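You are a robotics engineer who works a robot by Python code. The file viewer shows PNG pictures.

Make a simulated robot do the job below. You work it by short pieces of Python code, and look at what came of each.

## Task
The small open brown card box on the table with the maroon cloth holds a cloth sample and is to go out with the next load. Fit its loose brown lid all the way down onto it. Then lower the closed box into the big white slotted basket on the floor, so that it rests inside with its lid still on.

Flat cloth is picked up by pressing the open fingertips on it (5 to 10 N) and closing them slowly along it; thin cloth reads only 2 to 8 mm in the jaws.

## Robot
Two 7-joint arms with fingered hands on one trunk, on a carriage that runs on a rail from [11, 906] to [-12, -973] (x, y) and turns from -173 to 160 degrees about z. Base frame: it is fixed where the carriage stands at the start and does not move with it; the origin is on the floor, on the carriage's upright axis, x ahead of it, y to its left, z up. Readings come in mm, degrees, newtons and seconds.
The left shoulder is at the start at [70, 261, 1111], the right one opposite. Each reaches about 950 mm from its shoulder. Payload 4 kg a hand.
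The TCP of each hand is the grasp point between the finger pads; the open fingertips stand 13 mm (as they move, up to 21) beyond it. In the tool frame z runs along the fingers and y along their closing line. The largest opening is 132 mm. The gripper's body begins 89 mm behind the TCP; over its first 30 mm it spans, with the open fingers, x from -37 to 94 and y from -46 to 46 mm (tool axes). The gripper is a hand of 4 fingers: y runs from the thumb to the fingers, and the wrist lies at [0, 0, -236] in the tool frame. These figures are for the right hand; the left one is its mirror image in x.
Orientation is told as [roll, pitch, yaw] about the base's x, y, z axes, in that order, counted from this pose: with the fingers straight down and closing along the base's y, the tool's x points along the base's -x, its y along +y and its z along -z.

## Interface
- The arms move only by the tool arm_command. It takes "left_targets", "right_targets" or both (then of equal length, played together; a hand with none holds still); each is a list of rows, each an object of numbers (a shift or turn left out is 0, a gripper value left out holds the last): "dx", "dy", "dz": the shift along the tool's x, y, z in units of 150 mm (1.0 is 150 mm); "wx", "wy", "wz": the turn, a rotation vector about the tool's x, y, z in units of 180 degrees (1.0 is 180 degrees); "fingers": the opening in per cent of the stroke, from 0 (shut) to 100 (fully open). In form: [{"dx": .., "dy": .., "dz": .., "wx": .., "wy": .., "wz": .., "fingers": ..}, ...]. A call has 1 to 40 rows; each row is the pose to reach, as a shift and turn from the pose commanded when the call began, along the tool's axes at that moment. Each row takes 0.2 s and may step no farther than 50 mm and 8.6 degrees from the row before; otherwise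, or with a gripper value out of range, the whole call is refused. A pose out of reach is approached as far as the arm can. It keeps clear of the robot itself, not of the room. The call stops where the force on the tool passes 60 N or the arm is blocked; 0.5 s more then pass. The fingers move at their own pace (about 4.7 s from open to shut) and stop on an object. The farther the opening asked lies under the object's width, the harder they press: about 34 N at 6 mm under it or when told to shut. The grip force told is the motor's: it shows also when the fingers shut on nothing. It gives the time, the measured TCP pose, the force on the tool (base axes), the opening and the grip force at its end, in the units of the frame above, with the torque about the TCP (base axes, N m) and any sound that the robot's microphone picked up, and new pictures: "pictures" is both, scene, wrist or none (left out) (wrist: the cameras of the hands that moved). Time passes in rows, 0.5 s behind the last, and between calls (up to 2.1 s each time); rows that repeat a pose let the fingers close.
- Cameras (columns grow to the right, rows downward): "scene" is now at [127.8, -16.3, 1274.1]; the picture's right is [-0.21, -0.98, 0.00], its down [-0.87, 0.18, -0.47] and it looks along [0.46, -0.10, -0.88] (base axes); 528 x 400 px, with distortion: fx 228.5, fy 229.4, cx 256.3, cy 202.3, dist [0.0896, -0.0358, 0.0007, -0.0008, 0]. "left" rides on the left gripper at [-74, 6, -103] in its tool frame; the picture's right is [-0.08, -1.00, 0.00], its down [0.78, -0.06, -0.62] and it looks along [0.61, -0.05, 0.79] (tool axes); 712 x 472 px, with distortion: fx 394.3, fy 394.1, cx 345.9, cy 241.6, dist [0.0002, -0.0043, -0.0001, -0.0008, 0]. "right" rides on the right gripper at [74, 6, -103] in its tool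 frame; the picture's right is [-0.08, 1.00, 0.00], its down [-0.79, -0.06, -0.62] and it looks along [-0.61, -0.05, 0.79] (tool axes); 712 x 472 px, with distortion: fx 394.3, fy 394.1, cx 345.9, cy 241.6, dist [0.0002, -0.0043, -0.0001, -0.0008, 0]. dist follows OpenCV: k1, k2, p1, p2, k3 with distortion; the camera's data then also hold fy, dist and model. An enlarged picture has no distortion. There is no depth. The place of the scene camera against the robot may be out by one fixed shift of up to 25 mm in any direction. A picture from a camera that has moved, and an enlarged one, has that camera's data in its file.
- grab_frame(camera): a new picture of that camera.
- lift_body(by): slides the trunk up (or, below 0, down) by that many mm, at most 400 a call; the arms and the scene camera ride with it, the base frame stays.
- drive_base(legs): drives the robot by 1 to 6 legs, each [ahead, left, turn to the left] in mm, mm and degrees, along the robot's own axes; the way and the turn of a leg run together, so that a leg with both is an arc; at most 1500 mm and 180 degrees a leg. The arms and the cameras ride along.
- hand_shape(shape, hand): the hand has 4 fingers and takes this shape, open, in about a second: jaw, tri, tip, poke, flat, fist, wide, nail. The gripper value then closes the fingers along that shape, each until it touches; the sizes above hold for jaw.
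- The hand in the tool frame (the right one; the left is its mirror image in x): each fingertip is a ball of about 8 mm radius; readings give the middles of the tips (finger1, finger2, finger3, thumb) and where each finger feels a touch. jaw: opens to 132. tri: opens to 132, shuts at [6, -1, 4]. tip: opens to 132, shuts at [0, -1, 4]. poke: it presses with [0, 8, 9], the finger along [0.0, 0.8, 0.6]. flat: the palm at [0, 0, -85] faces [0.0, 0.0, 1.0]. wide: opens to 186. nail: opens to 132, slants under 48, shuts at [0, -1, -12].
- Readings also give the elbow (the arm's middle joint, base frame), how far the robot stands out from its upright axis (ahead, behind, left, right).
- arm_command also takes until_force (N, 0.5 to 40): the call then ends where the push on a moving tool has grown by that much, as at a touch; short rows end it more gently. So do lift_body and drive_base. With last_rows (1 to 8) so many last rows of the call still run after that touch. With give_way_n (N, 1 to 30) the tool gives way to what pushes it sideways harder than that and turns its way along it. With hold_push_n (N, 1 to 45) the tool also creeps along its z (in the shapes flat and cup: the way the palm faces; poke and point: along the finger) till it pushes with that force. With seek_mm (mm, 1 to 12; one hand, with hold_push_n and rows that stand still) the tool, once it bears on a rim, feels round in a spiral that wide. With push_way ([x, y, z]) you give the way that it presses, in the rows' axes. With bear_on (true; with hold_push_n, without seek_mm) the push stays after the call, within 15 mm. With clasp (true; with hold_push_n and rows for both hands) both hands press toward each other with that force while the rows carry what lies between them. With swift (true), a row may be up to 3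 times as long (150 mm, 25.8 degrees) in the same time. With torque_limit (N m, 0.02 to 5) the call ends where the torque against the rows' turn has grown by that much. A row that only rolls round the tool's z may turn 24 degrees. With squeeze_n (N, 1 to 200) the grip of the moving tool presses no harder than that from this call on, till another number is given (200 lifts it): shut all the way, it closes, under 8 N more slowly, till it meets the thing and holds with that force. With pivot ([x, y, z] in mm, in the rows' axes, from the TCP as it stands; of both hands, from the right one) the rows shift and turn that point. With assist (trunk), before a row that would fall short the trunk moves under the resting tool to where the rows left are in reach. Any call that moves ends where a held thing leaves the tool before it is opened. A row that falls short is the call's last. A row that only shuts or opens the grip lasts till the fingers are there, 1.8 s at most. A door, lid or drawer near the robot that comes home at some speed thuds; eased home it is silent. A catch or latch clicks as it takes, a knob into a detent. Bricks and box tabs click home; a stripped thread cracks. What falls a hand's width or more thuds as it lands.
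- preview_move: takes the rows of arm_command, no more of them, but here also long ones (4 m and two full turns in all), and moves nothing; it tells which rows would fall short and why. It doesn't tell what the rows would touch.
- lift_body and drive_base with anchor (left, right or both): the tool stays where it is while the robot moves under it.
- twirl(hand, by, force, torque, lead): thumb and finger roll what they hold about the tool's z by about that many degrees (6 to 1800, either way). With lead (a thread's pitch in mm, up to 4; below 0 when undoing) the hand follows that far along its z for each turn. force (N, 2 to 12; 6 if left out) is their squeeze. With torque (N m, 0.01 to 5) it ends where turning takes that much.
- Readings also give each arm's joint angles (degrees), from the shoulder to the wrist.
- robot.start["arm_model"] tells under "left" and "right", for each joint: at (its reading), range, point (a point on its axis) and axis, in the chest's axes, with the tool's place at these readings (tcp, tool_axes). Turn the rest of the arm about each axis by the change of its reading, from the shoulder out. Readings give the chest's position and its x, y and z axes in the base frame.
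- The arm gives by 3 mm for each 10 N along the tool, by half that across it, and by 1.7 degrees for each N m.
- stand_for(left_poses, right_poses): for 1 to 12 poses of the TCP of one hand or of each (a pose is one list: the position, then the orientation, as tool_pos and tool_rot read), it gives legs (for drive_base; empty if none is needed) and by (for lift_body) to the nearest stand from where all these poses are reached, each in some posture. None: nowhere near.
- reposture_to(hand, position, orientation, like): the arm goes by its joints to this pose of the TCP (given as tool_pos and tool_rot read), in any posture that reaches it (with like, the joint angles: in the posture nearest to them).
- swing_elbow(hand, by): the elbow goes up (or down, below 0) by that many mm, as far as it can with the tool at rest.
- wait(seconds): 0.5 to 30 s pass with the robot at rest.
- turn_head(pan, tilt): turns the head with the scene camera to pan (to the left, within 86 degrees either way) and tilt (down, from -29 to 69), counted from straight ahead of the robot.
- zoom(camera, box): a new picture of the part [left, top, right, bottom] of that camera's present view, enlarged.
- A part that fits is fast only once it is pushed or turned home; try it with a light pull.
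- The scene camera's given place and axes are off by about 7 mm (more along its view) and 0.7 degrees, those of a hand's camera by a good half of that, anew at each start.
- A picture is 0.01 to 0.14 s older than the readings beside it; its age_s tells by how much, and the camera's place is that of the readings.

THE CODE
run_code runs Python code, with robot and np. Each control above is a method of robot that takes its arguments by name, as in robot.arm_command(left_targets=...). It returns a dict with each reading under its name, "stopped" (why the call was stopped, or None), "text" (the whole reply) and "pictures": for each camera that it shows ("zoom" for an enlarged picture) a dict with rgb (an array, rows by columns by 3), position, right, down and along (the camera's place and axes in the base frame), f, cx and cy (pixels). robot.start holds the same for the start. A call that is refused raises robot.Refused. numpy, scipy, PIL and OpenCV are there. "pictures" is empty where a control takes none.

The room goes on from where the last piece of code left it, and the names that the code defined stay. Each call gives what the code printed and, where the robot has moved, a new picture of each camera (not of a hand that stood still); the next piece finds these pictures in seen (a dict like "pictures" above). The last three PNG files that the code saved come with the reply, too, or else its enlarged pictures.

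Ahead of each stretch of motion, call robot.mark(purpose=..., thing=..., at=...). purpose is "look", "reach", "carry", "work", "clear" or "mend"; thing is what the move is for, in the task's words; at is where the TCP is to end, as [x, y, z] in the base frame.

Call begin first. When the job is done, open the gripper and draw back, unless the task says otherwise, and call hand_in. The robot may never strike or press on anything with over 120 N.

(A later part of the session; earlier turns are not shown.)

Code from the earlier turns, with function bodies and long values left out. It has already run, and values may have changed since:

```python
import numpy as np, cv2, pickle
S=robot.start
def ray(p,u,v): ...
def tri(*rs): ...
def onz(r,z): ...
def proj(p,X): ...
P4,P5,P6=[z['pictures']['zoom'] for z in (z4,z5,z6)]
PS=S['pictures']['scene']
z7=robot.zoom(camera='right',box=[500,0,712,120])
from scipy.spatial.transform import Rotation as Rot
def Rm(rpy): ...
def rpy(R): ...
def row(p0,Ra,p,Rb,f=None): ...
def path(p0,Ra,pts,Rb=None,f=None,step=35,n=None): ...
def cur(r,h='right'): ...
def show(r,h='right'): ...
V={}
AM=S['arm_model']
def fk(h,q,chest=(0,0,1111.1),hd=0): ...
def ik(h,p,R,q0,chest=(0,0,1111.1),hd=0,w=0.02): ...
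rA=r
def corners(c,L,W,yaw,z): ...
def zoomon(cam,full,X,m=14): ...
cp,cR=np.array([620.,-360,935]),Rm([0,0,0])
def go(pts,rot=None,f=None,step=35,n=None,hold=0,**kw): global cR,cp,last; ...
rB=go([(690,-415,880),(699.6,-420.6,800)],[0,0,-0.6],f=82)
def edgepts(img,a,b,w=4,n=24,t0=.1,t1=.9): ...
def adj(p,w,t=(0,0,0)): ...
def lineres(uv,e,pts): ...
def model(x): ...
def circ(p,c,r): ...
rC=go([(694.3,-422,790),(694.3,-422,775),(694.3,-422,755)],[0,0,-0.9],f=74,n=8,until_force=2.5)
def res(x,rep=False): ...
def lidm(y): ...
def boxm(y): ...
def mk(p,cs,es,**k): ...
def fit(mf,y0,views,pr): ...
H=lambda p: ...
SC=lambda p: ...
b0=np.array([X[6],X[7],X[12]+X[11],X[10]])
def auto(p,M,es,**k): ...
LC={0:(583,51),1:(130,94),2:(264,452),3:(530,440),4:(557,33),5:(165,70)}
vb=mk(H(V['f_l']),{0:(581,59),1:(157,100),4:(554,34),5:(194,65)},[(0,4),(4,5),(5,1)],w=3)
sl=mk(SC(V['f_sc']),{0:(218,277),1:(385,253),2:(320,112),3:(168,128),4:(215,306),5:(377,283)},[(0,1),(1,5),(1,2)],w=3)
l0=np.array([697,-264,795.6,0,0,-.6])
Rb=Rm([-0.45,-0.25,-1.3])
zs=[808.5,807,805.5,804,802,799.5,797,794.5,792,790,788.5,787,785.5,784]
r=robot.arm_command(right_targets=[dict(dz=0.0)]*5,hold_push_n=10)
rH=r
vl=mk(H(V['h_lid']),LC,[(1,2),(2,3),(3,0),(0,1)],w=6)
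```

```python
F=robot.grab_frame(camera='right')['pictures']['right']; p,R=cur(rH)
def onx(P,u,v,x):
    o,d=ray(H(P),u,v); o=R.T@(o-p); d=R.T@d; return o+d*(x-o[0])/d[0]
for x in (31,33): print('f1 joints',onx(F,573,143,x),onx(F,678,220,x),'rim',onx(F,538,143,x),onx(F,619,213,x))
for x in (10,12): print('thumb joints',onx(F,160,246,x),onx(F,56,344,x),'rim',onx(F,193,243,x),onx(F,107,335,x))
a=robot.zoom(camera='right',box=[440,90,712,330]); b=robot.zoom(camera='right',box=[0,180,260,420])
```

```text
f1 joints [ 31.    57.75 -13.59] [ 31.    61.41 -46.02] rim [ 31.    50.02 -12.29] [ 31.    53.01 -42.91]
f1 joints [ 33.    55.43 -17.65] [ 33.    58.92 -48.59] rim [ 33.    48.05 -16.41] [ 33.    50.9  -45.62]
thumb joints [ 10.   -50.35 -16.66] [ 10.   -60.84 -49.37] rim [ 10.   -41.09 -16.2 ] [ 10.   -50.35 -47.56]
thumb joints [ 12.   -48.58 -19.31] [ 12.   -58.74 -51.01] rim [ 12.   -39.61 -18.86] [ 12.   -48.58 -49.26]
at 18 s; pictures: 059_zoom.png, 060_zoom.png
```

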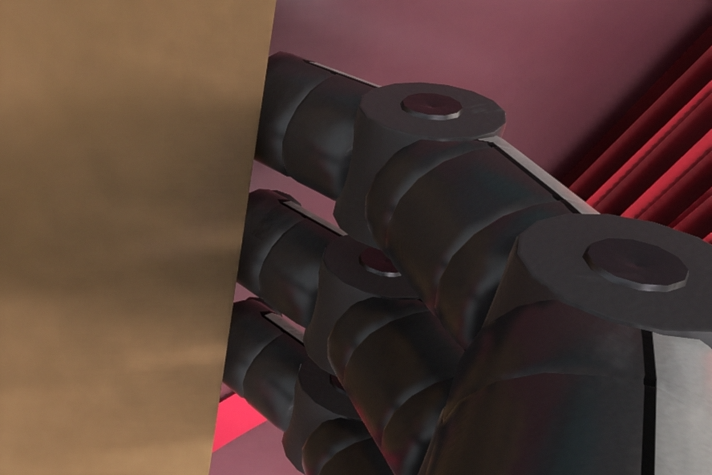

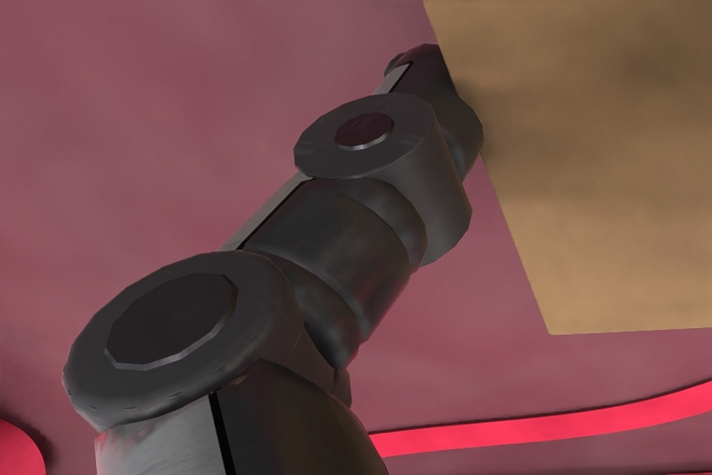

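```python
Zs=robot.zoom(camera='scene',box=[268,76,328,121])['pictures']['zoom']
Pa,Pb=a['pictures']['zoom'],b['pictures']['zoom']
for n,s,P,h in [('f1 dip',(168,266),Pa,(432,104)),('f1 pip',(171,206),Pa,(640,260)),('th dip',(371,200),Pb,(363,130)),('th pip',(401,138),Pb,(171,327))]:
    Xx,e=tri(ray(SC(V['h_sc']),*s),ray(H(P),*h)); print(n,R.T@(Xx-p),e)
# other openings
for nm,rr,P,pts in [('132',rA,V['a_full'],[(99,249,9),(75,338,10),(646,143,32)]),('106',rB,V['b_full'],[(119,249,9),(48,346,10),(623,145,32),(688,226,32.5)]),('96',rC,V['c_full'],[(137,247,9),(49,346,10),(608,145,32),(687,224,32.5)])]:
    pp,RR=cur(rr)
    for u,v,x in pts:
        o,d=ray(H(P),u,v); o=RR.T@(o-pp); d=RR.T@d; print(nm,o+d*(x-o[0])/d[0])
```

```text
f1 dip [ 31.85  57.05 -15.71] [0.4, 0.4]
f1 pip [ 32.8   58.54 -50.07] [0.9, 0.9]
th dip [ 12.85 -48.93 -21.38] [1.2, 1.2]
th pip [  8.74 -59.86 -50.45] [1.2, 1.2]
132 [  9.   -71.03 -16.52]
132 [ 10.   -58.84 -49.91]
132 [ 32.    72.39 -18.91]
106 [  9.   -64.53 -16.33]
106 [ 10.   -63.71 -50.75]
106 [ 32.    66.17 -18.37]
106 [ 32.5   59.62 -50.15]
96 [  9.   -59.39 -17.49]
96 [ 10.   -63.42 -51.98]
96 [ 32.    61.   -20.73]
96 [ 32.5   57.89 -51.6 ]
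at 18 s; pictures: 061_zoom.png
```

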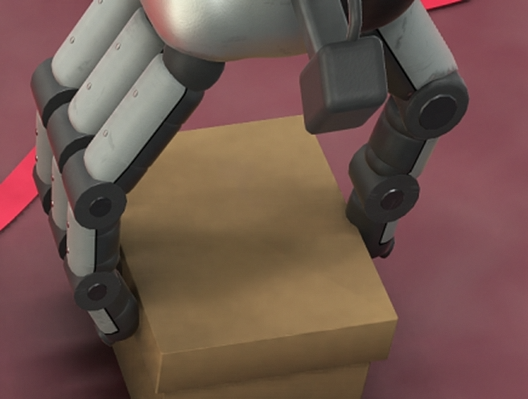

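```python
robot.mark(purpose='reach',thing='closed brown card box',at=[696.5,-262.7,763])
r=robot.arm_command(right_targets=[dict(fingers=75)]); show(r)
cp,cR=cur(r)
if r['right_width']>92:
    rI=go([(696.3,-262.3,780),(696.3,-262.3,763)],[3,0,-0.9],n=5,until_force=4)
V['i_sc']=robot.zoom(camera='scene',box=[251,64,339,131])['pictures']['zoom']
```

```text
{'stopped': None, 'time_s': 20.4, 'right_tool_pos': [696.6, -260.4, 789.6], 'right_tool_rot': [-0.3, -0.1, -1.1], 'right_force': [0.2, -0.5, 0.8], 'right_mean force': [0.03, 0.15, 0.35], 'right_moment': [-0.01, -0.02, -0.01], 'right_width': 97.6, 'right_grasp_force': 0.0, 'right_shape': 'jaw', 'right_fingertips': [[23.9, 56.5, 5.1], [0.0, 57.8, 5.8], [-23.0, 56.9, 5.7], [0.0, -60.0, 3.6]], 'right_joint angles': [77.0, 31.3, -82.3, 77.7, 78.7, -88.7, -43.2], 'right_elbow': [398.3, -427.1, 1039.8], "right joints allow a turn about the tool's z of": [220.0, -130.0], 'robot x, y, heading': [-0.3, 1.7, 0.0], 'chest position': [0.1, 0.8, 1110.3]}
{'stopped': None, 'time_s': 22.2, 'right_tool_pos': [696.6, -262.9, 757.4], 'right_tool_rot': [2.6, 0.0, -1.3], 'right_force': [-0.8, -0.1, -0.3], 'right_moment': [0.01, 0.03, 0.03], 'right_width': 97.7, 'right_grasp_force': 0.1, 'right_shape': 'jaw', 'right_fingertips': [[23.9, 56.5, 5.1], [0.0, 57.8, 5.8], [-23.0, 56.9, 5.7], [0.0, -60.0, 3.6]], 'right_joint angles': [73.9, 31.7, -81.5, 75.7, 78.6, -84.7, -45.5], 'right_elbow': [388.8, -431.1, 1024.9], "right joints allow a turn about the tool's z of": [220.0, -120.0], 'robot x, y, heading': [-0.3, 1.7, 0.0], 'chest position': [0.1, 0.9, 1110.4]}
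at 22 s; pictures: scene, right, 064_zoom.png
```

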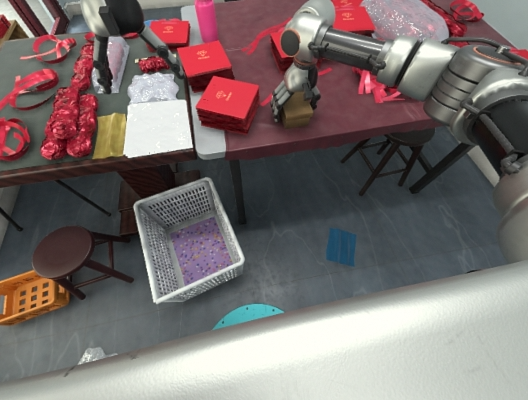

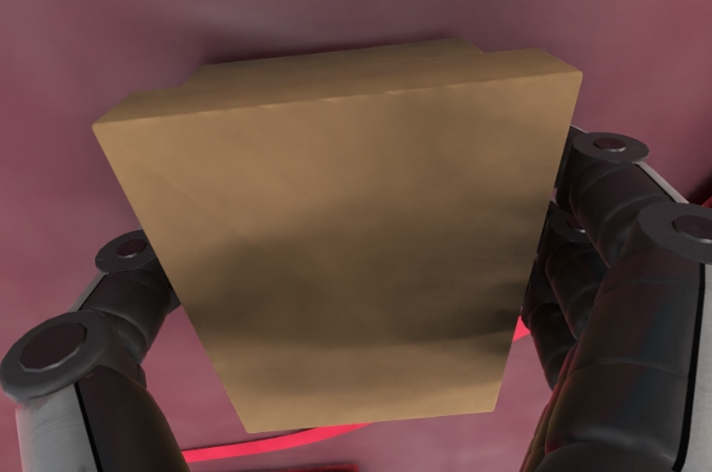

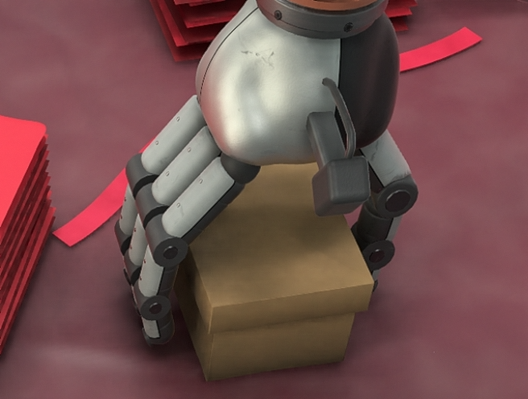

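```python
cp,cR=cur(rI)
t=cp+np.array([0,0,4.8]); Rb=Rm([3,0,-1.0])
rr=row(cp,cR,t,Rb,44)
r=robot.arm_command(right_targets=[rr]*7,squeeze_n=9); show(r); rJ=r; cp,cR=t,Rb
V['j_sc']=robot.zoom(camera='scene',box=[251,64,339,131])['pictures']['zoom']
p,R=cur(r); print(p+np.array([x for x in r['right_touch'] if x is not None])@R.T)
```

```text
{'stopped': None, 'time_s': 23.9, 'right_tool_pos': [695.5, -261.5, 761.2], 'right_tool_rot': [3.1, -0.2, -0.9], 'right_force': [-0.1, 0.5, 0.0], 'right_mean force': [0.0, -0.09, -0.02], 'right_moment': [-0.01, 0.02, 0.0], 'right_width': 68.8, 'right_grasp_force': 9.0, 'right_shape': 'jaw', 'right_fingertips': [[23.0, 39.8, 5.0], [-0.4, 40.0, 4.6], [-23.1, 40.7, 4.5], [-0.1, -46.6, 2.8]], 'right_touch': [[23.5, 33.6, 4.7], [0.6, 34.1, 4.7], [-22.9, 33.9, 3.7], [0.0, -39.2, 4.2]], 'right_joint angles': [74.0, 31.9, -81.1, 76.1, 79.0, -84.8, -46.0], 'right_elbow': [389.7, -431.2, 1024.1], "right joints allow a turn about the tool's z of": [220.0, -120.0], 'robot x, y, heading': [-0.3, 1.7, 0.0], 'chest position': [0.1, 0.8, 1110.3]}
[[ 672.54 -227.33  758.24]
 [ 695.45 -227.19  758.35]
 [ 718.94 -227.81  759.42]
 [ 694.91 -300.41  754.89]]
at 24 s; pictures: scene, right, 067_zoom.png
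```

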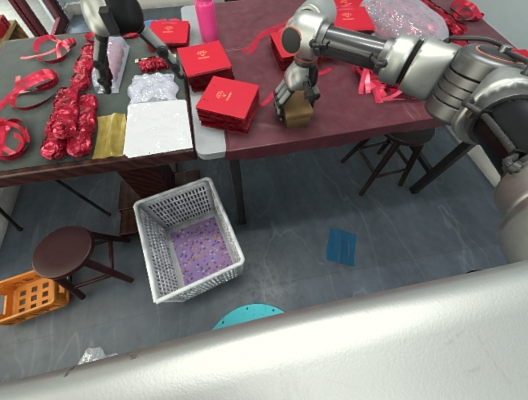

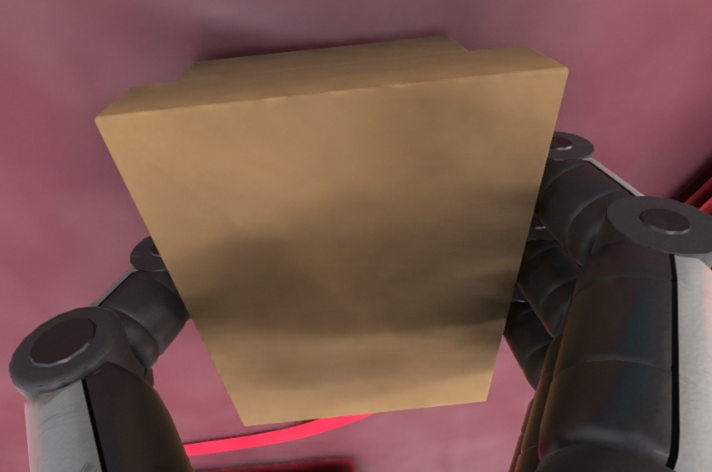

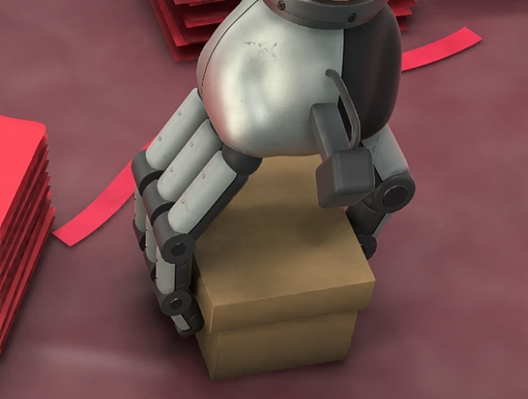

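```python
PSa=SC(PS)
print('bags',[onz(ray(PSa,*a),z) for a,z in [((249,133),741),((200,124),741),((259,86),800),((246,120),800)]])
print('edge',[onz(ray(PSa,*a),741) for a in [(0,180),(100,165),(193,152),(200,156),(226,153),(380,131)]])
print('floor things',[onz(ray(PSa,*a),0) for a in [(242,224),(3,240),(130,240),(132,281),(68,298),(250,304)]])
PL=S['pictures']['left']
print('stool',tri(ray(PSa,84,268),ray(PL,40,68)))
P4a=SC(P4)
for n,a_,b_ in [('rim near-left',(146,362),(165,380)),('rim near-right',(372,256),(620,318))]: print(n,*tri(ray(P4a,*a_),ray(P5,*b_)))
P7=H(z7['pictures']['zoom'])
print('floor far-left',*tri(ray(P4a,167,173),ray(P7,541,130)),'sheet',*tri(ray(P4a,179,184),ray(P7,523,89)))
lp,lR=cur(rJ,'left')
rrows=path(cp,cR,[(cp[0],cp[1],850),(620,-262,845),(470,-135,830)],Rm([3,0,5]),n=16)
lrows=path(lp,lR,[(450,160,990)],n=16)
print(robot.preview_move(left_targets=lrows,right_targets=rrows)['text'])
q=np.array(rJ['left_joint angles']); q,e=ik('left',np.array([450,160,990]),lR,q); print(q,e,fk('left',q,(4,330,731))[2])
q=np.array(rJ['right_joint angles']); q,e=ik('right',np.array([470,-135,830]),Rm([3,0,5]),q); print(q,e,fk('right',q,(4,330,731))[2])
for t in [(490,200,300),(515,205,150),(515,205,25)]:
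    q,e=ik('right',np.array(t),Rm([3,0,12]),q,(4,330,731)); print(q,e,fk('right',q,(4,330,731))[2][3:6])
```

```text
bags [array([ 655.72, -109.76,  741.  ]), array([724.25,  35.92, 741.  ]), array([ 783.14, -168.8 ,  800.  ]), array([ 648.29, -101.54,  800.  ])]
edge [array([617.51, 568.71, 741.  ]), array([617.73, 322.76, 741.  ]), array([615.18,  67.43, 741.  ]), array([596.17,  48.74, 741.  ]), array([592.02, -27.61, 741.  ]), array([ 574.52, -504.05,  741.  ])]
floor things [array([672.04, -45.41,   0.  ]), array([ 858.98, 1263.33,    0.  ]), array([710.28, 593.26,  -0.  ]), array([478.84, 570.13,   0.  ]), array([465.81, 868.94,   0.  ]), array([237.76, -10.12,   0.  ])]
stool (array([489.48, 625.07, 318.88]), [16.7, 16.7])
rim near-left [297.94 334.5  306.29] [0.6, 0.6]
rim near-right [379.71 -10.85 312.48] [1.3, 1.3]
floor far-left [725.72 395.98  16.43] [0.9, 0.9] sheet [696.06 372.23  13.74] [1.0, 1.0]
every row is in reach
left fingertips at the last pose, as now bent (base frame): [[473.0, 233.0, 984.0], [450.0, 233.0, 984.0], [427.0, 233.0, 984.0], [450.0, 83.0, 985.0]]
right fingertips at the last pose, as now bent (base frame): [[441.0, -98.0, 828.0], [464.0, -96.0, 828.0], [487.0, -93.0, 828.0], [472.0, -183.0, 825.0]]
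[ 86.45  36.99 -66.36 108.33 -85.66 111.22 -18.41] 0.007039004796386467 [[ 74.   517.9  731.  ]
 [ 74.   591.   731.  ]
 [163.11 658.29 725.52]
 [389.03 792.23 724.05]
 [449.58 709.41 764.59]
 [454.45 490.43 846.3 ]
 [454.34 490.33 791.3 ]]
[ 74.45  39.38 -81.14 129.5   80.33 -93.71  -6.37] 0.008514275381563489 [[  74.    142.    731.  ]
 [  74.     68.9   731.  ]
 [ 157.15   -2.1   707.89]
 [ 371.54 -143.75  653.17]
 [ 404.97  -38.87  660.09]
 [ 475.16  182.66  685.87]
 [ 474.82  185.53  630.95]]
[ 63.17  35.94 -92.18 116.7   63.41 -81.28 -19.5 ] 0.003057761325746496 [[ 358.93 -124.61  585.49]
 [ 399.77  -25.33  560.2 ]
 [ 492.64  187.88  535.98]]
[ 53.56  27.11 -97.86  92.41  55.9  -66.52 -28.19] 0.003965089622620225 [[349.56 -73.44 522.16]
 [398.95   8.65 467.5 ]
 [517.64 192.86 385.98]]
[  45.2    16.16 -100.92   65.73   56.04  -52.41  -37.54] 0.006962689317392761 [[329.8   -5.45 468.62]
 [383.93  53.27 392.55]
 [517.63 192.85 260.98]]
at 24 s; pictures: scene
```

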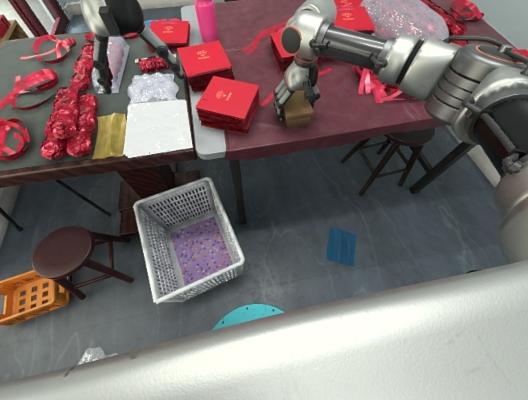

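```python
zz=robot.zoom(camera='left',box=[90,110,460,320])['pictures']['zoom']
print('plastic',[onz(ray(PL,*a),10) for a in [(220,190),(205,222),(160,152),(125,138),(175,165)]])
for z in (60,120,180): print('carriage',z,[onz(ray(PL,*a),z) for a in [(316,180),(428,184),(289,255),(447,255)]])
zz2=robot.zoom(camera='scene',box=[40,280,300,400])
def segd(P,a,b):
    a=np.array(a,float);b=np.array(b,float);t=np.clip((P-a)@(b-a)/((b-a)@(b-a)),0,1);return np.linalg.norm(P-a-t[:,None]*(b-a),axis=1).min()
RIM=[(298,335,310),(380,-11,310),(820,85,310),(745,435,310)]
def clear(pts):
    s=np.linspace(0,1,30)[:,None]; P=np.r_[pts[3]+s*(pts[4]-pts[3]),pts[4]+s*(pts[5]-pts[4])]
    return min(segd(P,RIM[i],RIM[(i+1)%4]) for i in range(4))
for yc,hd in [(330,0),(220,0),(220,15),(150,20),(220,25)]:
  for zc in (711,761,811):
    for q3 in (-80,-100):
        q,e=ik('right',np.array((515,215,30)),Rm([3,0,12]),np.array([55,25,q3,85,56,-60,-30.]),(3,yc,zc),hd); pts=fk('right',q,(3,yc,zc),hd)[2]
        print(yc,hd,zc,q.round(),round(e,1),pts[3].round(),round(clear(pts)))
```

```text
plastic [array([ 68.73, 455.79,  10.  ]), array([-56.31, 518.55,  10.  ]), array([182.53, 612.11,  10.  ]), array([218.11, 700.76,  10.  ]), array([144.02, 577.05,  10.  ])]
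carriage 60 [array([154.26, 161.86,  60.  ]), array([ 166.14, -161.05,   60.  ]), array([-133.35,  242.14,   60.  ]), array([ -93.35, -278.81,   60.  ])]
carriage 120 [array([188.07, 159.38, 120.  ]), array([ 199.23, -144.13,  120.  ]), array([-82.27, 234.84, 120.  ]), array([ -44.67, -254.82,  120.  ])]
carriage 180 [array([221.87, 156.9 , 180.  ]), array([ 232.32, -127.21,  180.  ]), array([-31.19, 227.54, 180.  ]), array([   4.01, -230.82,  180.  ])]
330 0 711 [ 43.  18. -93.  71.  52. -59. -38.] 0.0 [320. -14. 443.] 61
330 0 711 [  48.   18. -103.   72.   56.  -55.  -34.] 0.0 [340. -15. 463.] 79
330 0 761 [ 40.  11. -94.  56.  54. -52. -44.] 0.0 [311.  27. 476.] 77
330 0 761 [  44.   11. -103.   57.   59.  -48.  -40.] 0.0 [327.  26. 490.] 90
330 0 811 [ 38.  -3. -97.  27.  67. -42. -60.] 0.1 [299. 117. 517.] 99
330 0 811 [  40.   -2. -104.   28.   72.  -41.  -58.] 0.1 [304. 114. 521.] 103
220 0 711 [ 43.   2. -95.  58.  52. -60. -35.] 0.0 [328. -25. 438.] 60
220 0 711 [  47.    2. -103.   59.   58.  -56.  -32.] 0.0 [343. -26. 453.] 75
220 0 761 [ 40.  -7. -96.  36.  58. -51. -45.] 0.0 [308.  36. 480.] 80
220 0 761 [  43.   -7. -104.   37.   64.  -49.  -43.] 0.0 [317.  34. 488.] 87
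220 0 811 [  42.  -15. -127.   21.   90.  -37.  -50.] 23.5 [294.  80. 535.] 102
220 0 811 [  42.  -15. -127.   21.   90.  -37.  -50.] 23.5 [294.  80. 535.] 102
220 15 711 [ 40.  22. -90.  77.  47. -60. -22.] 0.0 [386. -64. 436.] 59
220 15 711 [  45.   23. -100.   77.   51.  -56.  -17.] 0.0 [408. -60. 456.] 69
220 15 761 [ 37.  17. -91.  64.  48. -54. -27.] 0.0 [371. -31. 469.] 88
220 15 761 [  42.   17. -101.   64.   53.  -49.  -22.] 0.0 [391. -28. 485.] 95
220 15 811 [ 35.   8. -92.  44.  53. -45. -35.] 0.0 [350.  23. 505.] 102
220 15 811 [  39.    8. -102.   45.   59.  -42.  -32.] 0.0 [364.  24. 515.] 112
150 20 711 [ 40.  19. -89.  73.  46. -61. -17.] 0.0 [406. -76. 432.] 51
150 20 711 [ 45.  19. -99.  74.  51. -57. -13.] 0.0 [427. -71. 451.] 62
150 20 761 [ 37.  13. -90.  59.  48. -54. -22.] 0.0 [387. -42. 467.] 82
150 20 761 [  42.   13. -100.   60.   53.  -50.  -18.] 0.0 [405. -38. 482.] 89
150 20 811 [ 36.   2. -92.  36.  56. -44. -33.] 0.0 [357.  20. 508.] 105
150 20 811 [  39.    2. -102.   37.   62.  -42.  -30.] 0.0 [368.  20. 515.] 114
220 25 711 [ 35.  34. -87.  86.  43. -59. -14.] 0.0 [424. -74. 444.] 56
220 25 711 [ 41.  35. -98.  87.  46. -54.  -9.] 0.0 [447. -67. 465.] 67
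220 25 761 [ 33.  29. -87.  74.  44. -52. -18.] 0.0 [409. -46. 474.] 80
220 25 761 [ 38.  29. -98.  75.  47. -48. -12.] 0.0 [431. -40. 492.] 88
220 25 811 [ 31.  22. -88.  59.  47. -45. -24.] 0.0 [391.  -7. 505.] 109
220 25 811 [ 36.  22. -99.  60.  51. -41. -18.] 0.0 [410.  -2. 519.] 114
at 24 s; pictures: 071_zoom.png, 072_zoom.png
```

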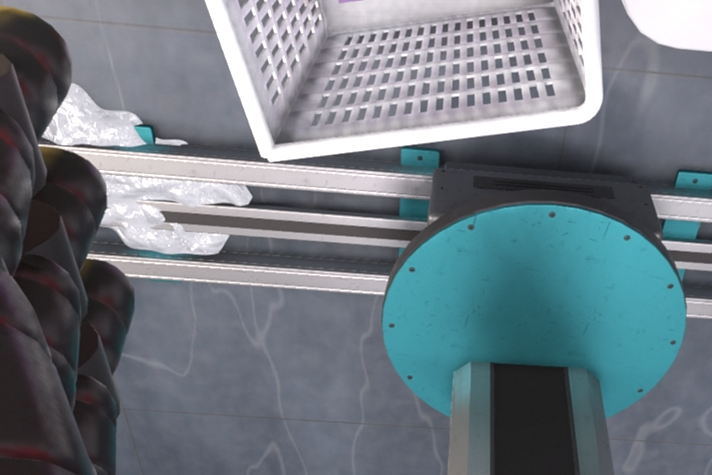

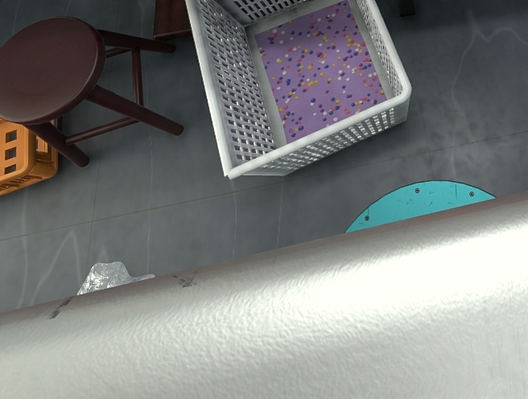

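```python
robot.mark(purpose='carry',thing='closed brown card box',at=[515,212,34])
Rb=Rm([3,0,-0.5]); tR=(459,-113,825)
rrows=path(cp,cR,[(cp[0],cp[1],860),(590,-262,835),tR],Rb,n=16)
lrows=path(lp,lR,[(560,120,985),(485,130,975)],n=16)
pv=robot.preview_move(left_targets=lrows,right_targets=rrows); print(pv['text'])
if 'every row is in reach' in pv['text']:
    r=robot.arm_command(left_targets=lrows,right_targets=rrows); show(r); show(r,'left'); rK=r
    V['k_sc']=robot.grab_frame(camera='scene')['pictures']['scene']
    p,R=cur(r); V['k_z']=zoomon('scene',V['k_sc'],np.r_[corners(p,130,130,0,p[2]+60),corners(p,130,130,0,p[2]-30)])
```

```text
every row is in reach
left fingertips at the last pose, as now bent (base frame): [[508.0, 204.0, 969.0], [485.0, 204.0, 969.0], [462.0, 204.0, 969.0], [485.0, 54.0, 970.0]]
right fingertips at the last pose, as now bent (base frame): [[434.0, -74.0, 823.0], [457.0, -74.0, 823.0], [480.0, -73.0, 823.0], [457.0, -161.0, 820.0]]
{'stopped': None, 'time_s': 27.4, 'right_tool_pos': [456.9, -112.0, 826.7], 'right_tool_rot': [3.0, 0.0, -0.2], 'right_force': [0.7, -0.2, -0.7], 'right_moment': [0.01, -0.03, -0.01], 'right_width': 68.9, 'right_grasp_force': 8.9, 'right_shape': 'jaw', 'right_fingertips': [[23.0, 39.8, 5.0], [-0.4, 40.0, 4.6], [-22.7, 40.4, 4.7], [-0.1, -46.6, 2.8]], 'right_touch': [[22.8, 35.1, 5.1], [-0.1, 34.1, 5.2], [-22.7, 33.6, 4.5], [-0.3, -40.3, 3.3]], 'right_joint angles': [73.9, 36.6, -82.0, 130.7, 79.0, -94.0, 2.8], 'right_elbow': [376.6, -459.6, 1027.3], "right joints allow a turn about the tool's z of": [170.0, -170.0], 'robot x, y, heading': [-0.3, 1.7, 0.0], 'chest position': [1.2, 0.6, 1111.1]}
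{'stopped': None, 'time_s': 27.4, 'left_tool_pos': [486.8, 130.3, 973.5], 'left_tool_rot': [-0.1, 0.0, 0.0], 'left_force': [-0.5, -0.7, 0.4], 'left_moment': [0.02, -0.02, 0.01], 'left_width': 132.0, 'left_grasp_force': 0.0, 'left_shape': 'jaw', 'left_fingertips': [[-23.2, 73.7, 4.1], [0.0, 73.6, 5.0], [23.2, 74.2, 5.3], [0.8, -74.9, 4.7]], 'left_joint angles': [96.3, 33.9, -82.5, 100.7, -82.8, 99.8, -22.2], 'left_elbow': [390.3, 441.8, 1149.5], "left joints allow a turn about the tool's z of": [150.0, -190.0], 'robot x, y, heading': [-0.3, 1.7, 0.0], 'chest position': [1.2, 0.6, 1111.1]}
at 27 s; pictures: scene, right, left, 076_zoom.png
```

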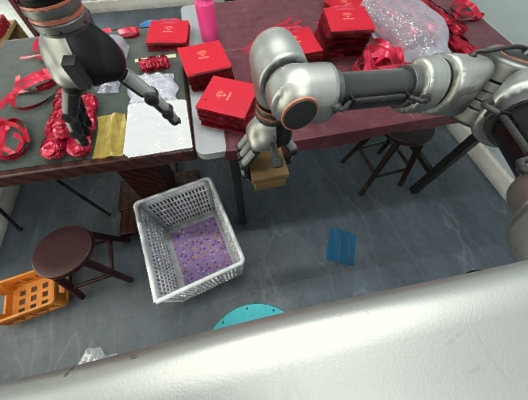

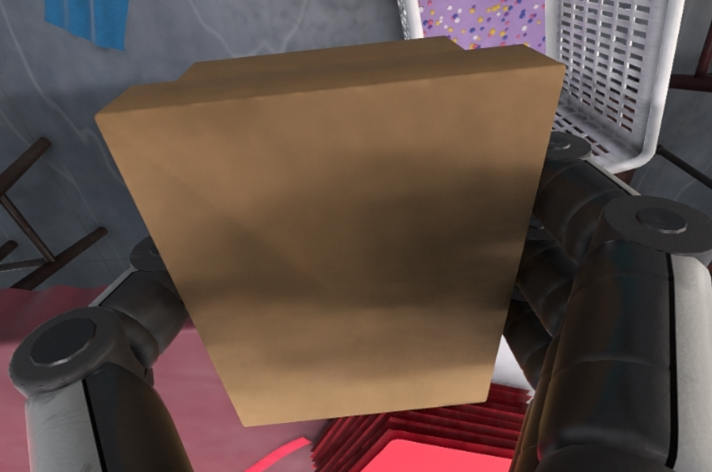

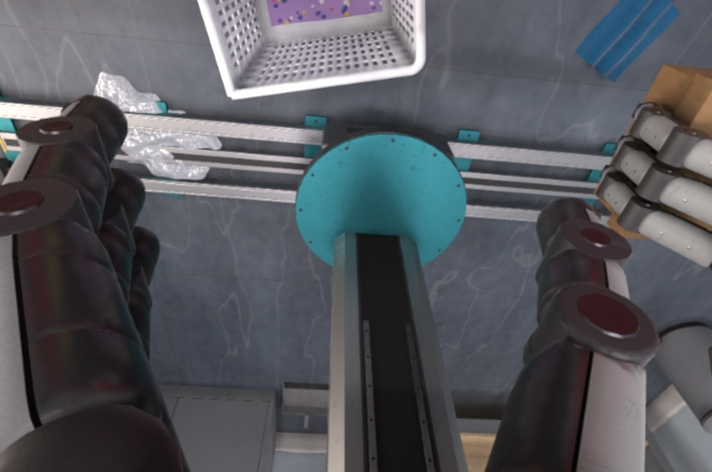

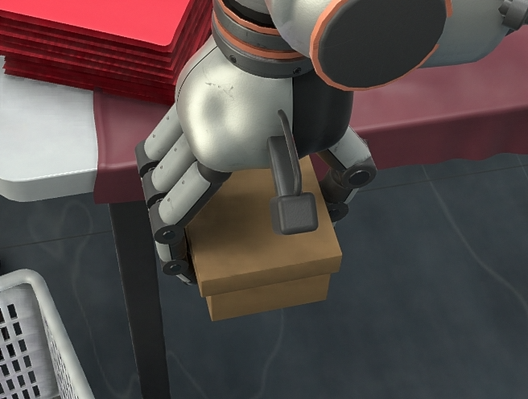

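```python
r=robot.drive_base(legs=[[2.7,220,0],[0,0,12]]); show(r); show(r,'left'); rL=r
```

```text
{'stopped': None, 'time_s': 30.0, 'right_tool_pos': [473.0, 202.2, 825.4], 'right_tool_rot': [3.3, -0.1, 11.5], 'right_force': [-0.7, 0.4, -0.4], 'right_moment': [0.0, 0.01, -0.02], 'right_width': 68.9, 'right_grasp_force': 9.6, 'right_shape': 'jaw', 'right_fingertips': [[23.0, 39.8, 5.0], [-0.4, 40.0, 4.6], [-22.7, 40.4, 4.7], [-0.1, -46.6, 2.8]], 'right_touch': [[23.4, 33.1, 5.2], [-0.8, 33.0, 5.4], [-23.6, 34.6, 4.5], [0.0, -39.9, 3.7]], 'right_joint angles': [73.7, 36.8, -81.9, 130.9, 78.8, -93.7, 2.7], 'right_elbow': [463.0, -151.3, 1026.7], 'robot x, y, heading': [0.2, 222.9, 11.6], 'chest position': [2.1, 220.0, 1111.1]}
{'stopped': None, 'time_s': 30.0, 'left_tool_pos': [451.9, 446.0, 973.5], 'left_tool_rot': [0.0, 0.0, 11.9], 'left_force': [-0.4, -0.8, 0.3], 'left_moment': [-0.01, 0.01, -0.01], 'left_width': 132.0, 'left_grasp_force': 0.1, 'left_shape': 'jaw', 'left_fingertips': [[-23.2, 73.7, 4.1], [0.0, 73.6, 5.0], [23.2, 74.2, 5.3], [0.8, -74.9, 4.7]], 'left_joint angles': [96.2, 33.9, -82.5, 100.8, -82.8, 99.8, -22.2], 'left_elbow': [298.3, 733.9, 1151.5], 'robot x, y, heading': [0.2, 222.9, 11.6], 'chest position': [2.1, 220.0, 1111.1]}
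at 30 s; pictures: scene, right, left
```

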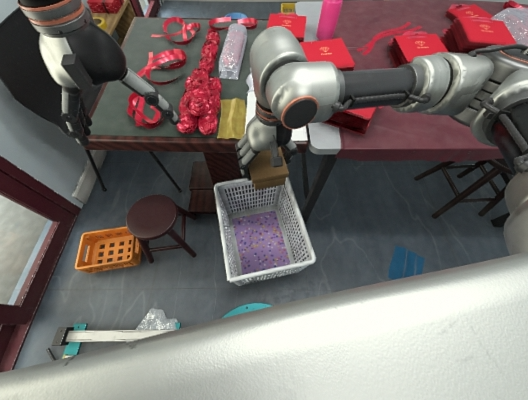

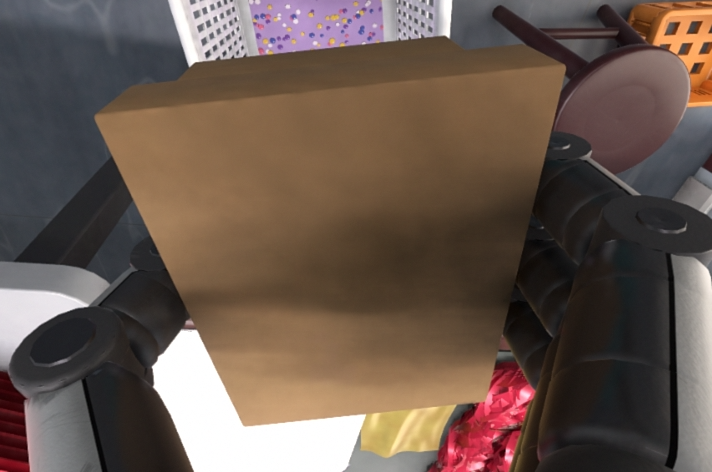

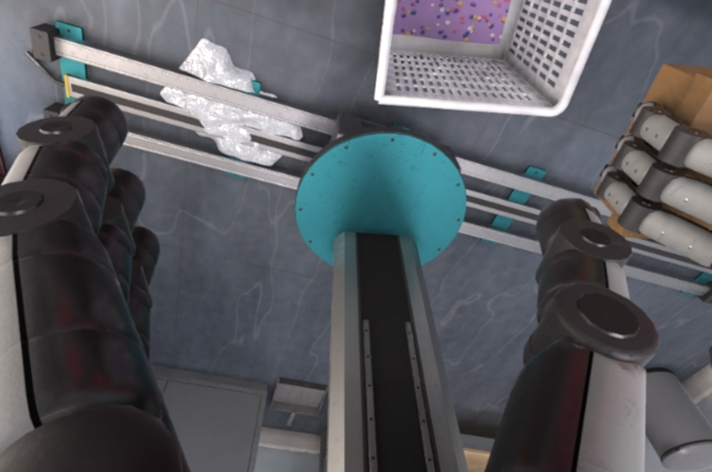

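```python
r=robot.lift_body(by=-335); show(r); show(r,'left'); rM=r
V['m_l']=robot.grab_frame(camera='left')['pictures']['left']
V['m_sc']=robot.grab_frame(camera='scene')['pictures']['scene']
V['m_z']=zoomon('scene',V['m_sc'],np.array(RIM,float))
```

```text
{'stopped': None, 'time_s': 34.8, 'right_tool_pos': [473.0, 203.7, 490.7], 'right_tool_rot': [3.3, -0.1, 11.6], 'right_force': [0.5, -0.8, -1.3], 'right_moment': [-0.03, 0.01, 0.02], 'right_width': 68.9, 'right_grasp_force': 9.4, 'right_shape': 'jaw', 'right_fingertips': [[23.0, 39.8, 5.0], [-0.4, 40.0, 4.6], [-22.7, 40.4, 4.7], [-0.1, -46.6, 2.8]], 'right_touch': [[23.7, 34.3, 4.8], [0.5, 34.4, 4.7], [-23.2, 34.6, 4.0], [0.2, -39.7, 4.1]], 'right_joint angles': [73.8, 36.8, -82.1, 130.8, 78.8, -93.6, 2.7], 'right_elbow': [463.8, -149.9, 692.7], 'robot x, y, heading': [0.2, 223.0, 11.7], 'chest position': [2.5, 220.3, 775.5]}
{'stopped': None, 'time_s': 34.8, 'left_tool_pos': [451.8, 446.4, 639.4], 'left_tool_rot': [0.0, 0.0, 11.9], 'left_force': [-0.4, -0.2, -0.2], 'left_moment': [-0.03, -0.02, 0.0], 'left_width': 132.0, 'left_grasp_force': 0.0, 'left_shape': 'jaw', 'left_fingertips': [[-23.2, 73.7, 4.1], [0.0, 73.6, 5.0], [23.2, 74.2, 5.3], [0.8, -74.9, 4.7]], 'left_joint angles': [96.2, 33.9, -82.4, 100.8, -82.8, 99.8, -22.2], 'left_elbow': [299.3, 732.2, 814.5], 'robot x, y, heading': [0.2, 223.0, 11.7], 'chest position': [2.5, 220.3, 775.5]}
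at 35 s; pictures: scene, right, left, 083_zoom.png
```

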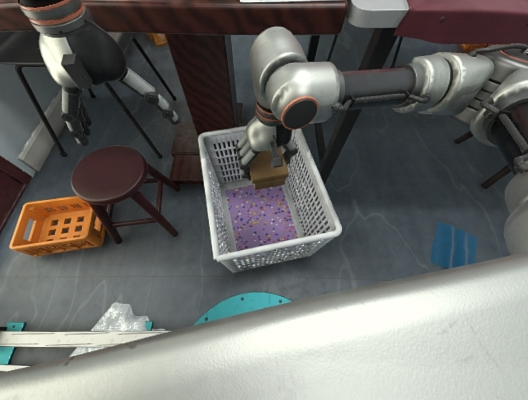

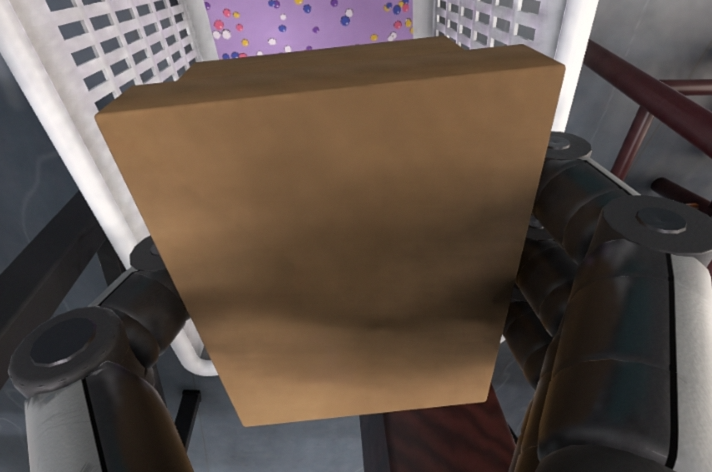

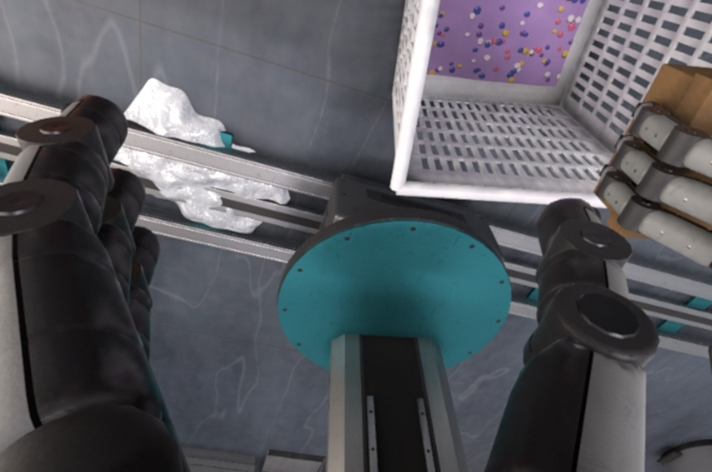

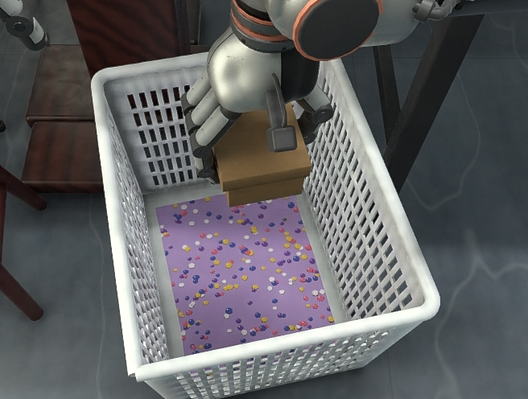

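```python
cp,cR=cur(rM)
ch=rM['chest position']; q=np.array(rM['right_joint angles'])
for t in [(500,208,330),(520,210,200),(520,210,100),(520,210,30)]:
    q,e=ik('right',np.array(t),cR,q,ch,11.7); pts=fk('right',q,ch,11.7)[2]; print(q.round(),round(e,1),pts[3],round(clear(pts)))
pv=robot.preview_move(right_targets=[row(cp,cR,t,cR) for t in [(500,208,330),(520,210,200),(520,210,100),(520,210,20)]]); print(pv['text'])
if 'every row is in reach' in pv['text']:
    rN=go([(490,206,380),(520,210,330),(520,210,95)],[3.1,0,12],step=38)
    print(clear(fk('right',rN['right_joint angles'],rN['chest position'],11.7)[2]))
    V['n_sc']=robot.grab_frame(camera='scene')['pictures']['scene']
    V['n_z']=zoomon('scene',V['n_sc'],np.array(RIM,float))
    V['n_l']=robot.zoom(camera='left',box=[370,0,712,230])['pictures']['zoom']
```

```text
[ 62.  34. -93. 115.  61. -80.  -6.] 0.0 [ 442.04 -139.33  618.36] 275
[ 53.  27. -98.  94.  54. -67. -14.] 0.0 [ 421.85 -104.68  565.46] 181
[  47.   19. -101.   75.   53.  -56.  -20.] 0.0 [397.01 -61.81 523.27] 123
[  42.   11. -102.   55.   57.  -47.  -29.] 0.0 [370.09  -9.4  494.24] 105
every row is in reach
right fingertips at the last pose, as now bent (base frame): [[489.0, 244.0, 17.0], [511.0, 249.0, 17.0], [534.0, 254.0, 17.0], [529.0, 164.0, 14.0]]
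{'stopped': None, 'time_s': 38.4, 'right_tool_pos': [521.0, 210.0, 94.8], 'right_tool_rot': [3.1, 0.0, 12.2], 'right_force': [-0.2, 0.4, 0.2], 'right_moment': [0.01, 0.02, 0.02], 'right_width': 68.9, 'right_grasp_force': 8.9, 'right_shape': 'jaw', 'right_fingertips': [[23.0, 39.8, 5.0], [-0.4, 40.0, 4.6], [-22.7, 40.4, 4.7], [-0.1, -46.6, 2.8]], 'right_touch': [[23.3, 34.1, 4.8], [0.3, 34.2, 5.4], [-23.0, 33.7, 4.3], [-0.1, -40.0, 3.0]], 'right_joint angles': [45.0, 19.0, -98.4, 73.4, 51.9, -56.6, -22.0], 'right_elbow': [389.5, -59.2, 515.9], "right joints allow a turn about the tool's z of": [230.0, -170.0], 'robot x, y, heading': [0.2, 223.0, 11.7], 'chest position': [2.4, 220.3, 775.5]}
117.98833615632223
at 38 s; pictures: scene, right, 088_zoom.png, 089_zoom.png
```

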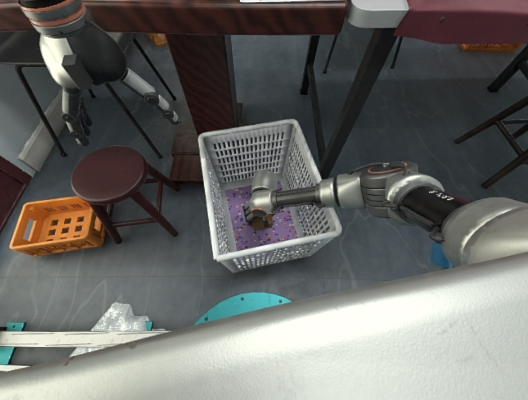

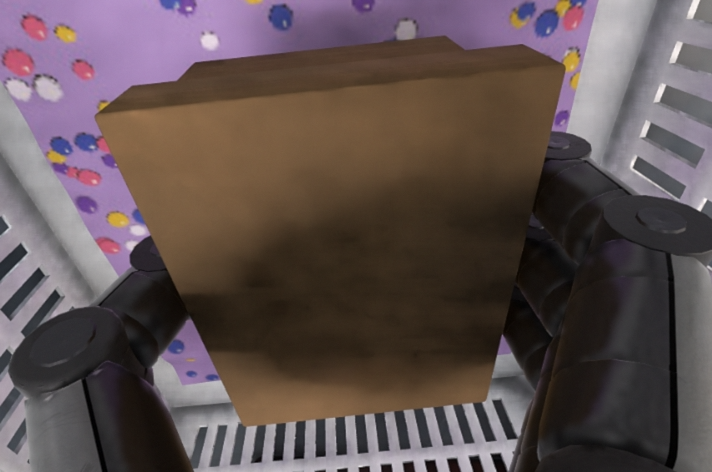

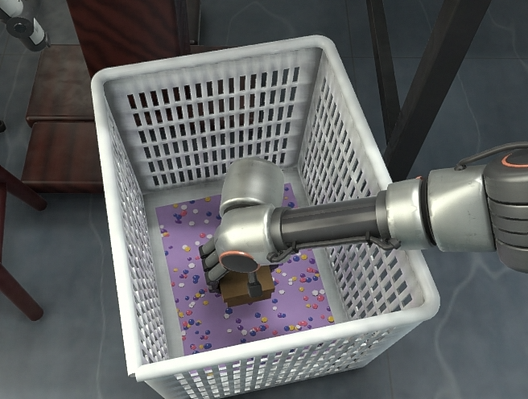

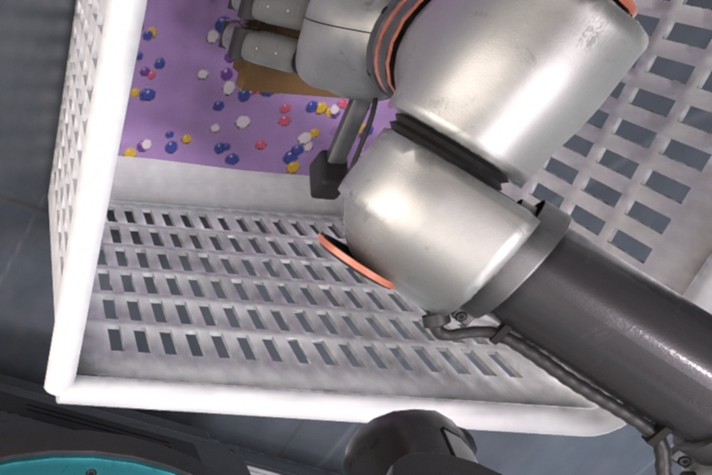

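```python
Pn=SC(V['n_z']);Pl=V['n_l']
pts3=[]
for n,s,l in [('collar',(276,228),(525,268)),('cap',(237,261),(356,262)),('clip1',(281,251),(440,324)),('clip2',(368,244),(657,441))]:
    Xx,e=tri(ray(Pn,*s),ray(Pl,*l)); pts3.append(Xx); print(n,Xx,e)
def frame(q,k,chest,hd):
    m=AM['right'];R=np.eye(3);t=np.zeros(3)
    for i in range(k):
        p=np.array(m['point'][i]);a=np.array(m['axis'][i]);Ri=Rot.from_rotvec(a/np.linalg.norm(a)*np.radians(q[i]-m['at'][i])).as_matrix();t=R@(p-Ri@p)+t;R=R@Ri
    C=Rot.from_euler('z',hd,degrees=True).as_matrix();return C@R,C@t+np.array(chest)
q0=np.array(rN['right_joint angles']);q1,e=ik('right',np.array((522,212,28)),cR,q0,ch,11.7)
(Ra_,ta),(Rb_,tb)=frame(q0,5,ch,11.7),frame(q1,5,ch,11.7)
cab=pts3[2]+np.linspace(0,1.6,30)[:,None]*(pts3[3]-pts3[2]); cab2=((cab-ta)@Ra_)@Rb_.T+tb
print([round(segd(cab,RIM[i],RIM[(i+1)%4])) for i in range(4)],[round(segd(cab2,RIM[i],RIM[(i+1)%4])) for i in range(4)])
Fr=H(seen['right'])
print('liner',*tri(ray(Pn,291,183),ray(Fr,182,385)))
```

```text
collar [453.38 170.2  373.73] [4.5, 4.5]
cap [426.51 218.74 332.55] [0.6, 0.6]
clip1 [420.1  172.2  363.47] [6.0, 6.0]
clip2 [408.04  79.64 416.07] [1.6, 1.6]
[97, 133, 377, 193] [73, 126, 366, 161]
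liner [754.71 108.73   6.8 ] [0.2, 0.2]
at 38 s; pictures: none, as the robot has not moved
```

```python
zs=list(np.arange(90,40,-5))+list(np.arange(41,14,-3))
r=robot.arm_command(right_targets=[row(cp,cR,(520,210,z),cR) for z in zs],until_force=3); show(r); rO=r
V['o_sc']=robot.zoom(camera='scene',box=[216,183,304,250])['pictures']['zoom']
```

```text
{'stopped': "stopped in row 18 (right hand): the force on the tool changed by as much as was asked; the commanded pose now lies on the row's line, as far along as the tool got", 'time_s': 42.5, 'right_tool_pos': [519.9, 210.5, 26.5], 'right_tool_rot': [3.3, 0.0, 12.0], 'right_force': [-0.3, 0.0, 0.4], 'right_moment': [0.06, 0.03, -0.05], 'right_width': 68.9, 'right_grasp_force': 8.7, 'right_shape': 'jaw', 'right_fingertips': [[23.0, 39.8, 5.0], [-0.4, 40.0, 4.6], [-22.7, 40.4, 4.7], [0.0, -48.4, 3.1]], 'right_touch': [[23.1, 34.0, 4.8], [0.4, 33.9, 5.6], [-23.1, 34.1, 4.1], [0.4, -39.4, 3.5]], 'right_joint angles': [40.8, 10.1, -100.2, 53.2, 56.2, -47.2, -30.4], 'right_elbow': [366.4, -5.7, 489.2], "right joints allow a turn about the tool's z of": [230.0, -150.0], 'robot x, y, heading': [0.2, 223.0, 11.7], 'chest position': [2.4, 220.3, 775.1]}
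at 42 s; pictures: scene, right, 092_zoom.png
```

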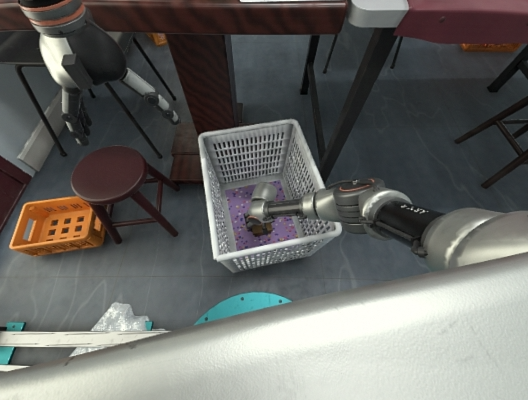

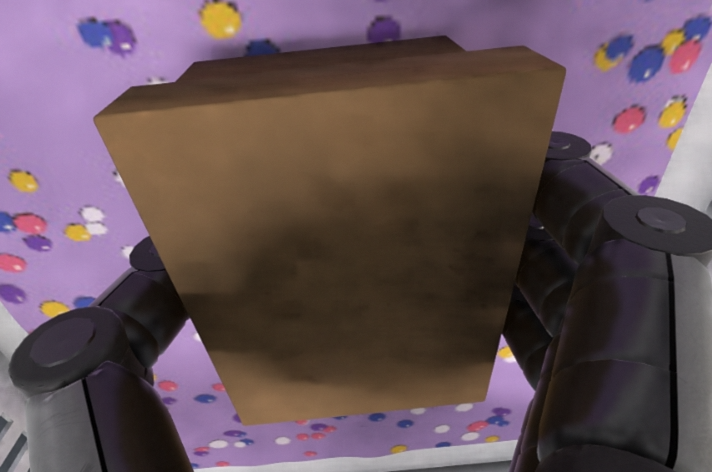

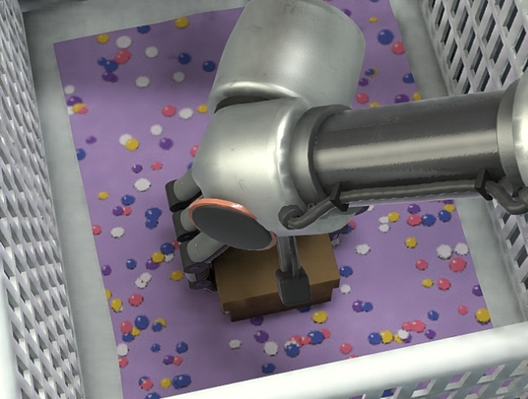

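```python
robot.mark(purpose='clear',thing='closed brown card box',at=[480,200,450])
r=robot.arm_command(right_targets=[dict(fingers=82)]); show(r)
cp,cR=cur(r)
if r['right_width']>100:
    rP=go([(520,210.5,250),(520,210,330),(480,200,450)],step=38)
V['p_sc']=robot.zoom(camera='scene',box=[216,183,304,250])['pictures']['zoom']
V['p_lf']=robot.grab_frame(camera='left')['pictures']['left']
V['p_r']=zoomon('right',robot.grab_frame(camera='right')['pictures']['right'],np.r_[corners((520,208),130,110,12,60),corners((520,208),130,110,12,0)],40)
```

```text
{'stopped': None, 'time_s': 44.1, 'right_tool_pos': [520.1, 210.4, 26.6], 'right_tool_rot': [3.2, -0.1, 12.1], 'right_force': [-0.3, -0.1, -0.1], 'right_mean force': [-0.15, -0.05, -0.06], 'right_moment': [-0.02, -0.01, 0.0], 'right_width': 107.3, 'right_grasp_force': 0.1, 'right_shape': 'jaw', 'right_fingertips': [[22.8, 61.4, 4.9], [-0.5, 61.3, 5.3], [-22.8, 61.9, 4.8], [0.0, -64.3, 3.8]], 'right_joint angles': [40.9, 10.1, -100.2, 53.2, 56.1, -47.2, -30.4], 'right_elbow': [366.4, -5.7, 489.2], "right joints allow a turn about the tool's z of": [230.0, -150.0], 'robot x, y, heading': [0.2, 223.0, 11.7], 'chest position': [2.4, 220.3, 775.1]}
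{'stopped': None, 'time_s': 47.8, 'right_tool_pos': [478.7, 200.8, 449.6], 'right_tool_rot': [3.2, -0.1, 12.1], 'right_force': [0.1, 0.3, 0.1], 'right_moment': [0.0, 0.0, -0.01], 'right_width': 107.4, 'right_grasp_force': 0.0, 'right_shape': 'jaw', 'right_fingertips': [[22.8, 61.4, 4.9], [-0.5, 61.3, 5.3], [-22.8, 61.9, 4.8], [0.0, -64.3, 3.8]], 'right_joint angles': [69.0, 36.8, -83.9, 128.4, 72.6, -92.0, -0.4], 'right_elbow': [455.4, -155.7, 667.7], "right joints allow a turn about the tool's z of": [180.0, -170.0], 'robot x, y, heading': [0.2, 223.0, 11.7], 'chest position': [2.4, 220.3, 775.1]}
at 48 s; pictures: scene, right, 096_zoom.png, 099_zoom.png
```

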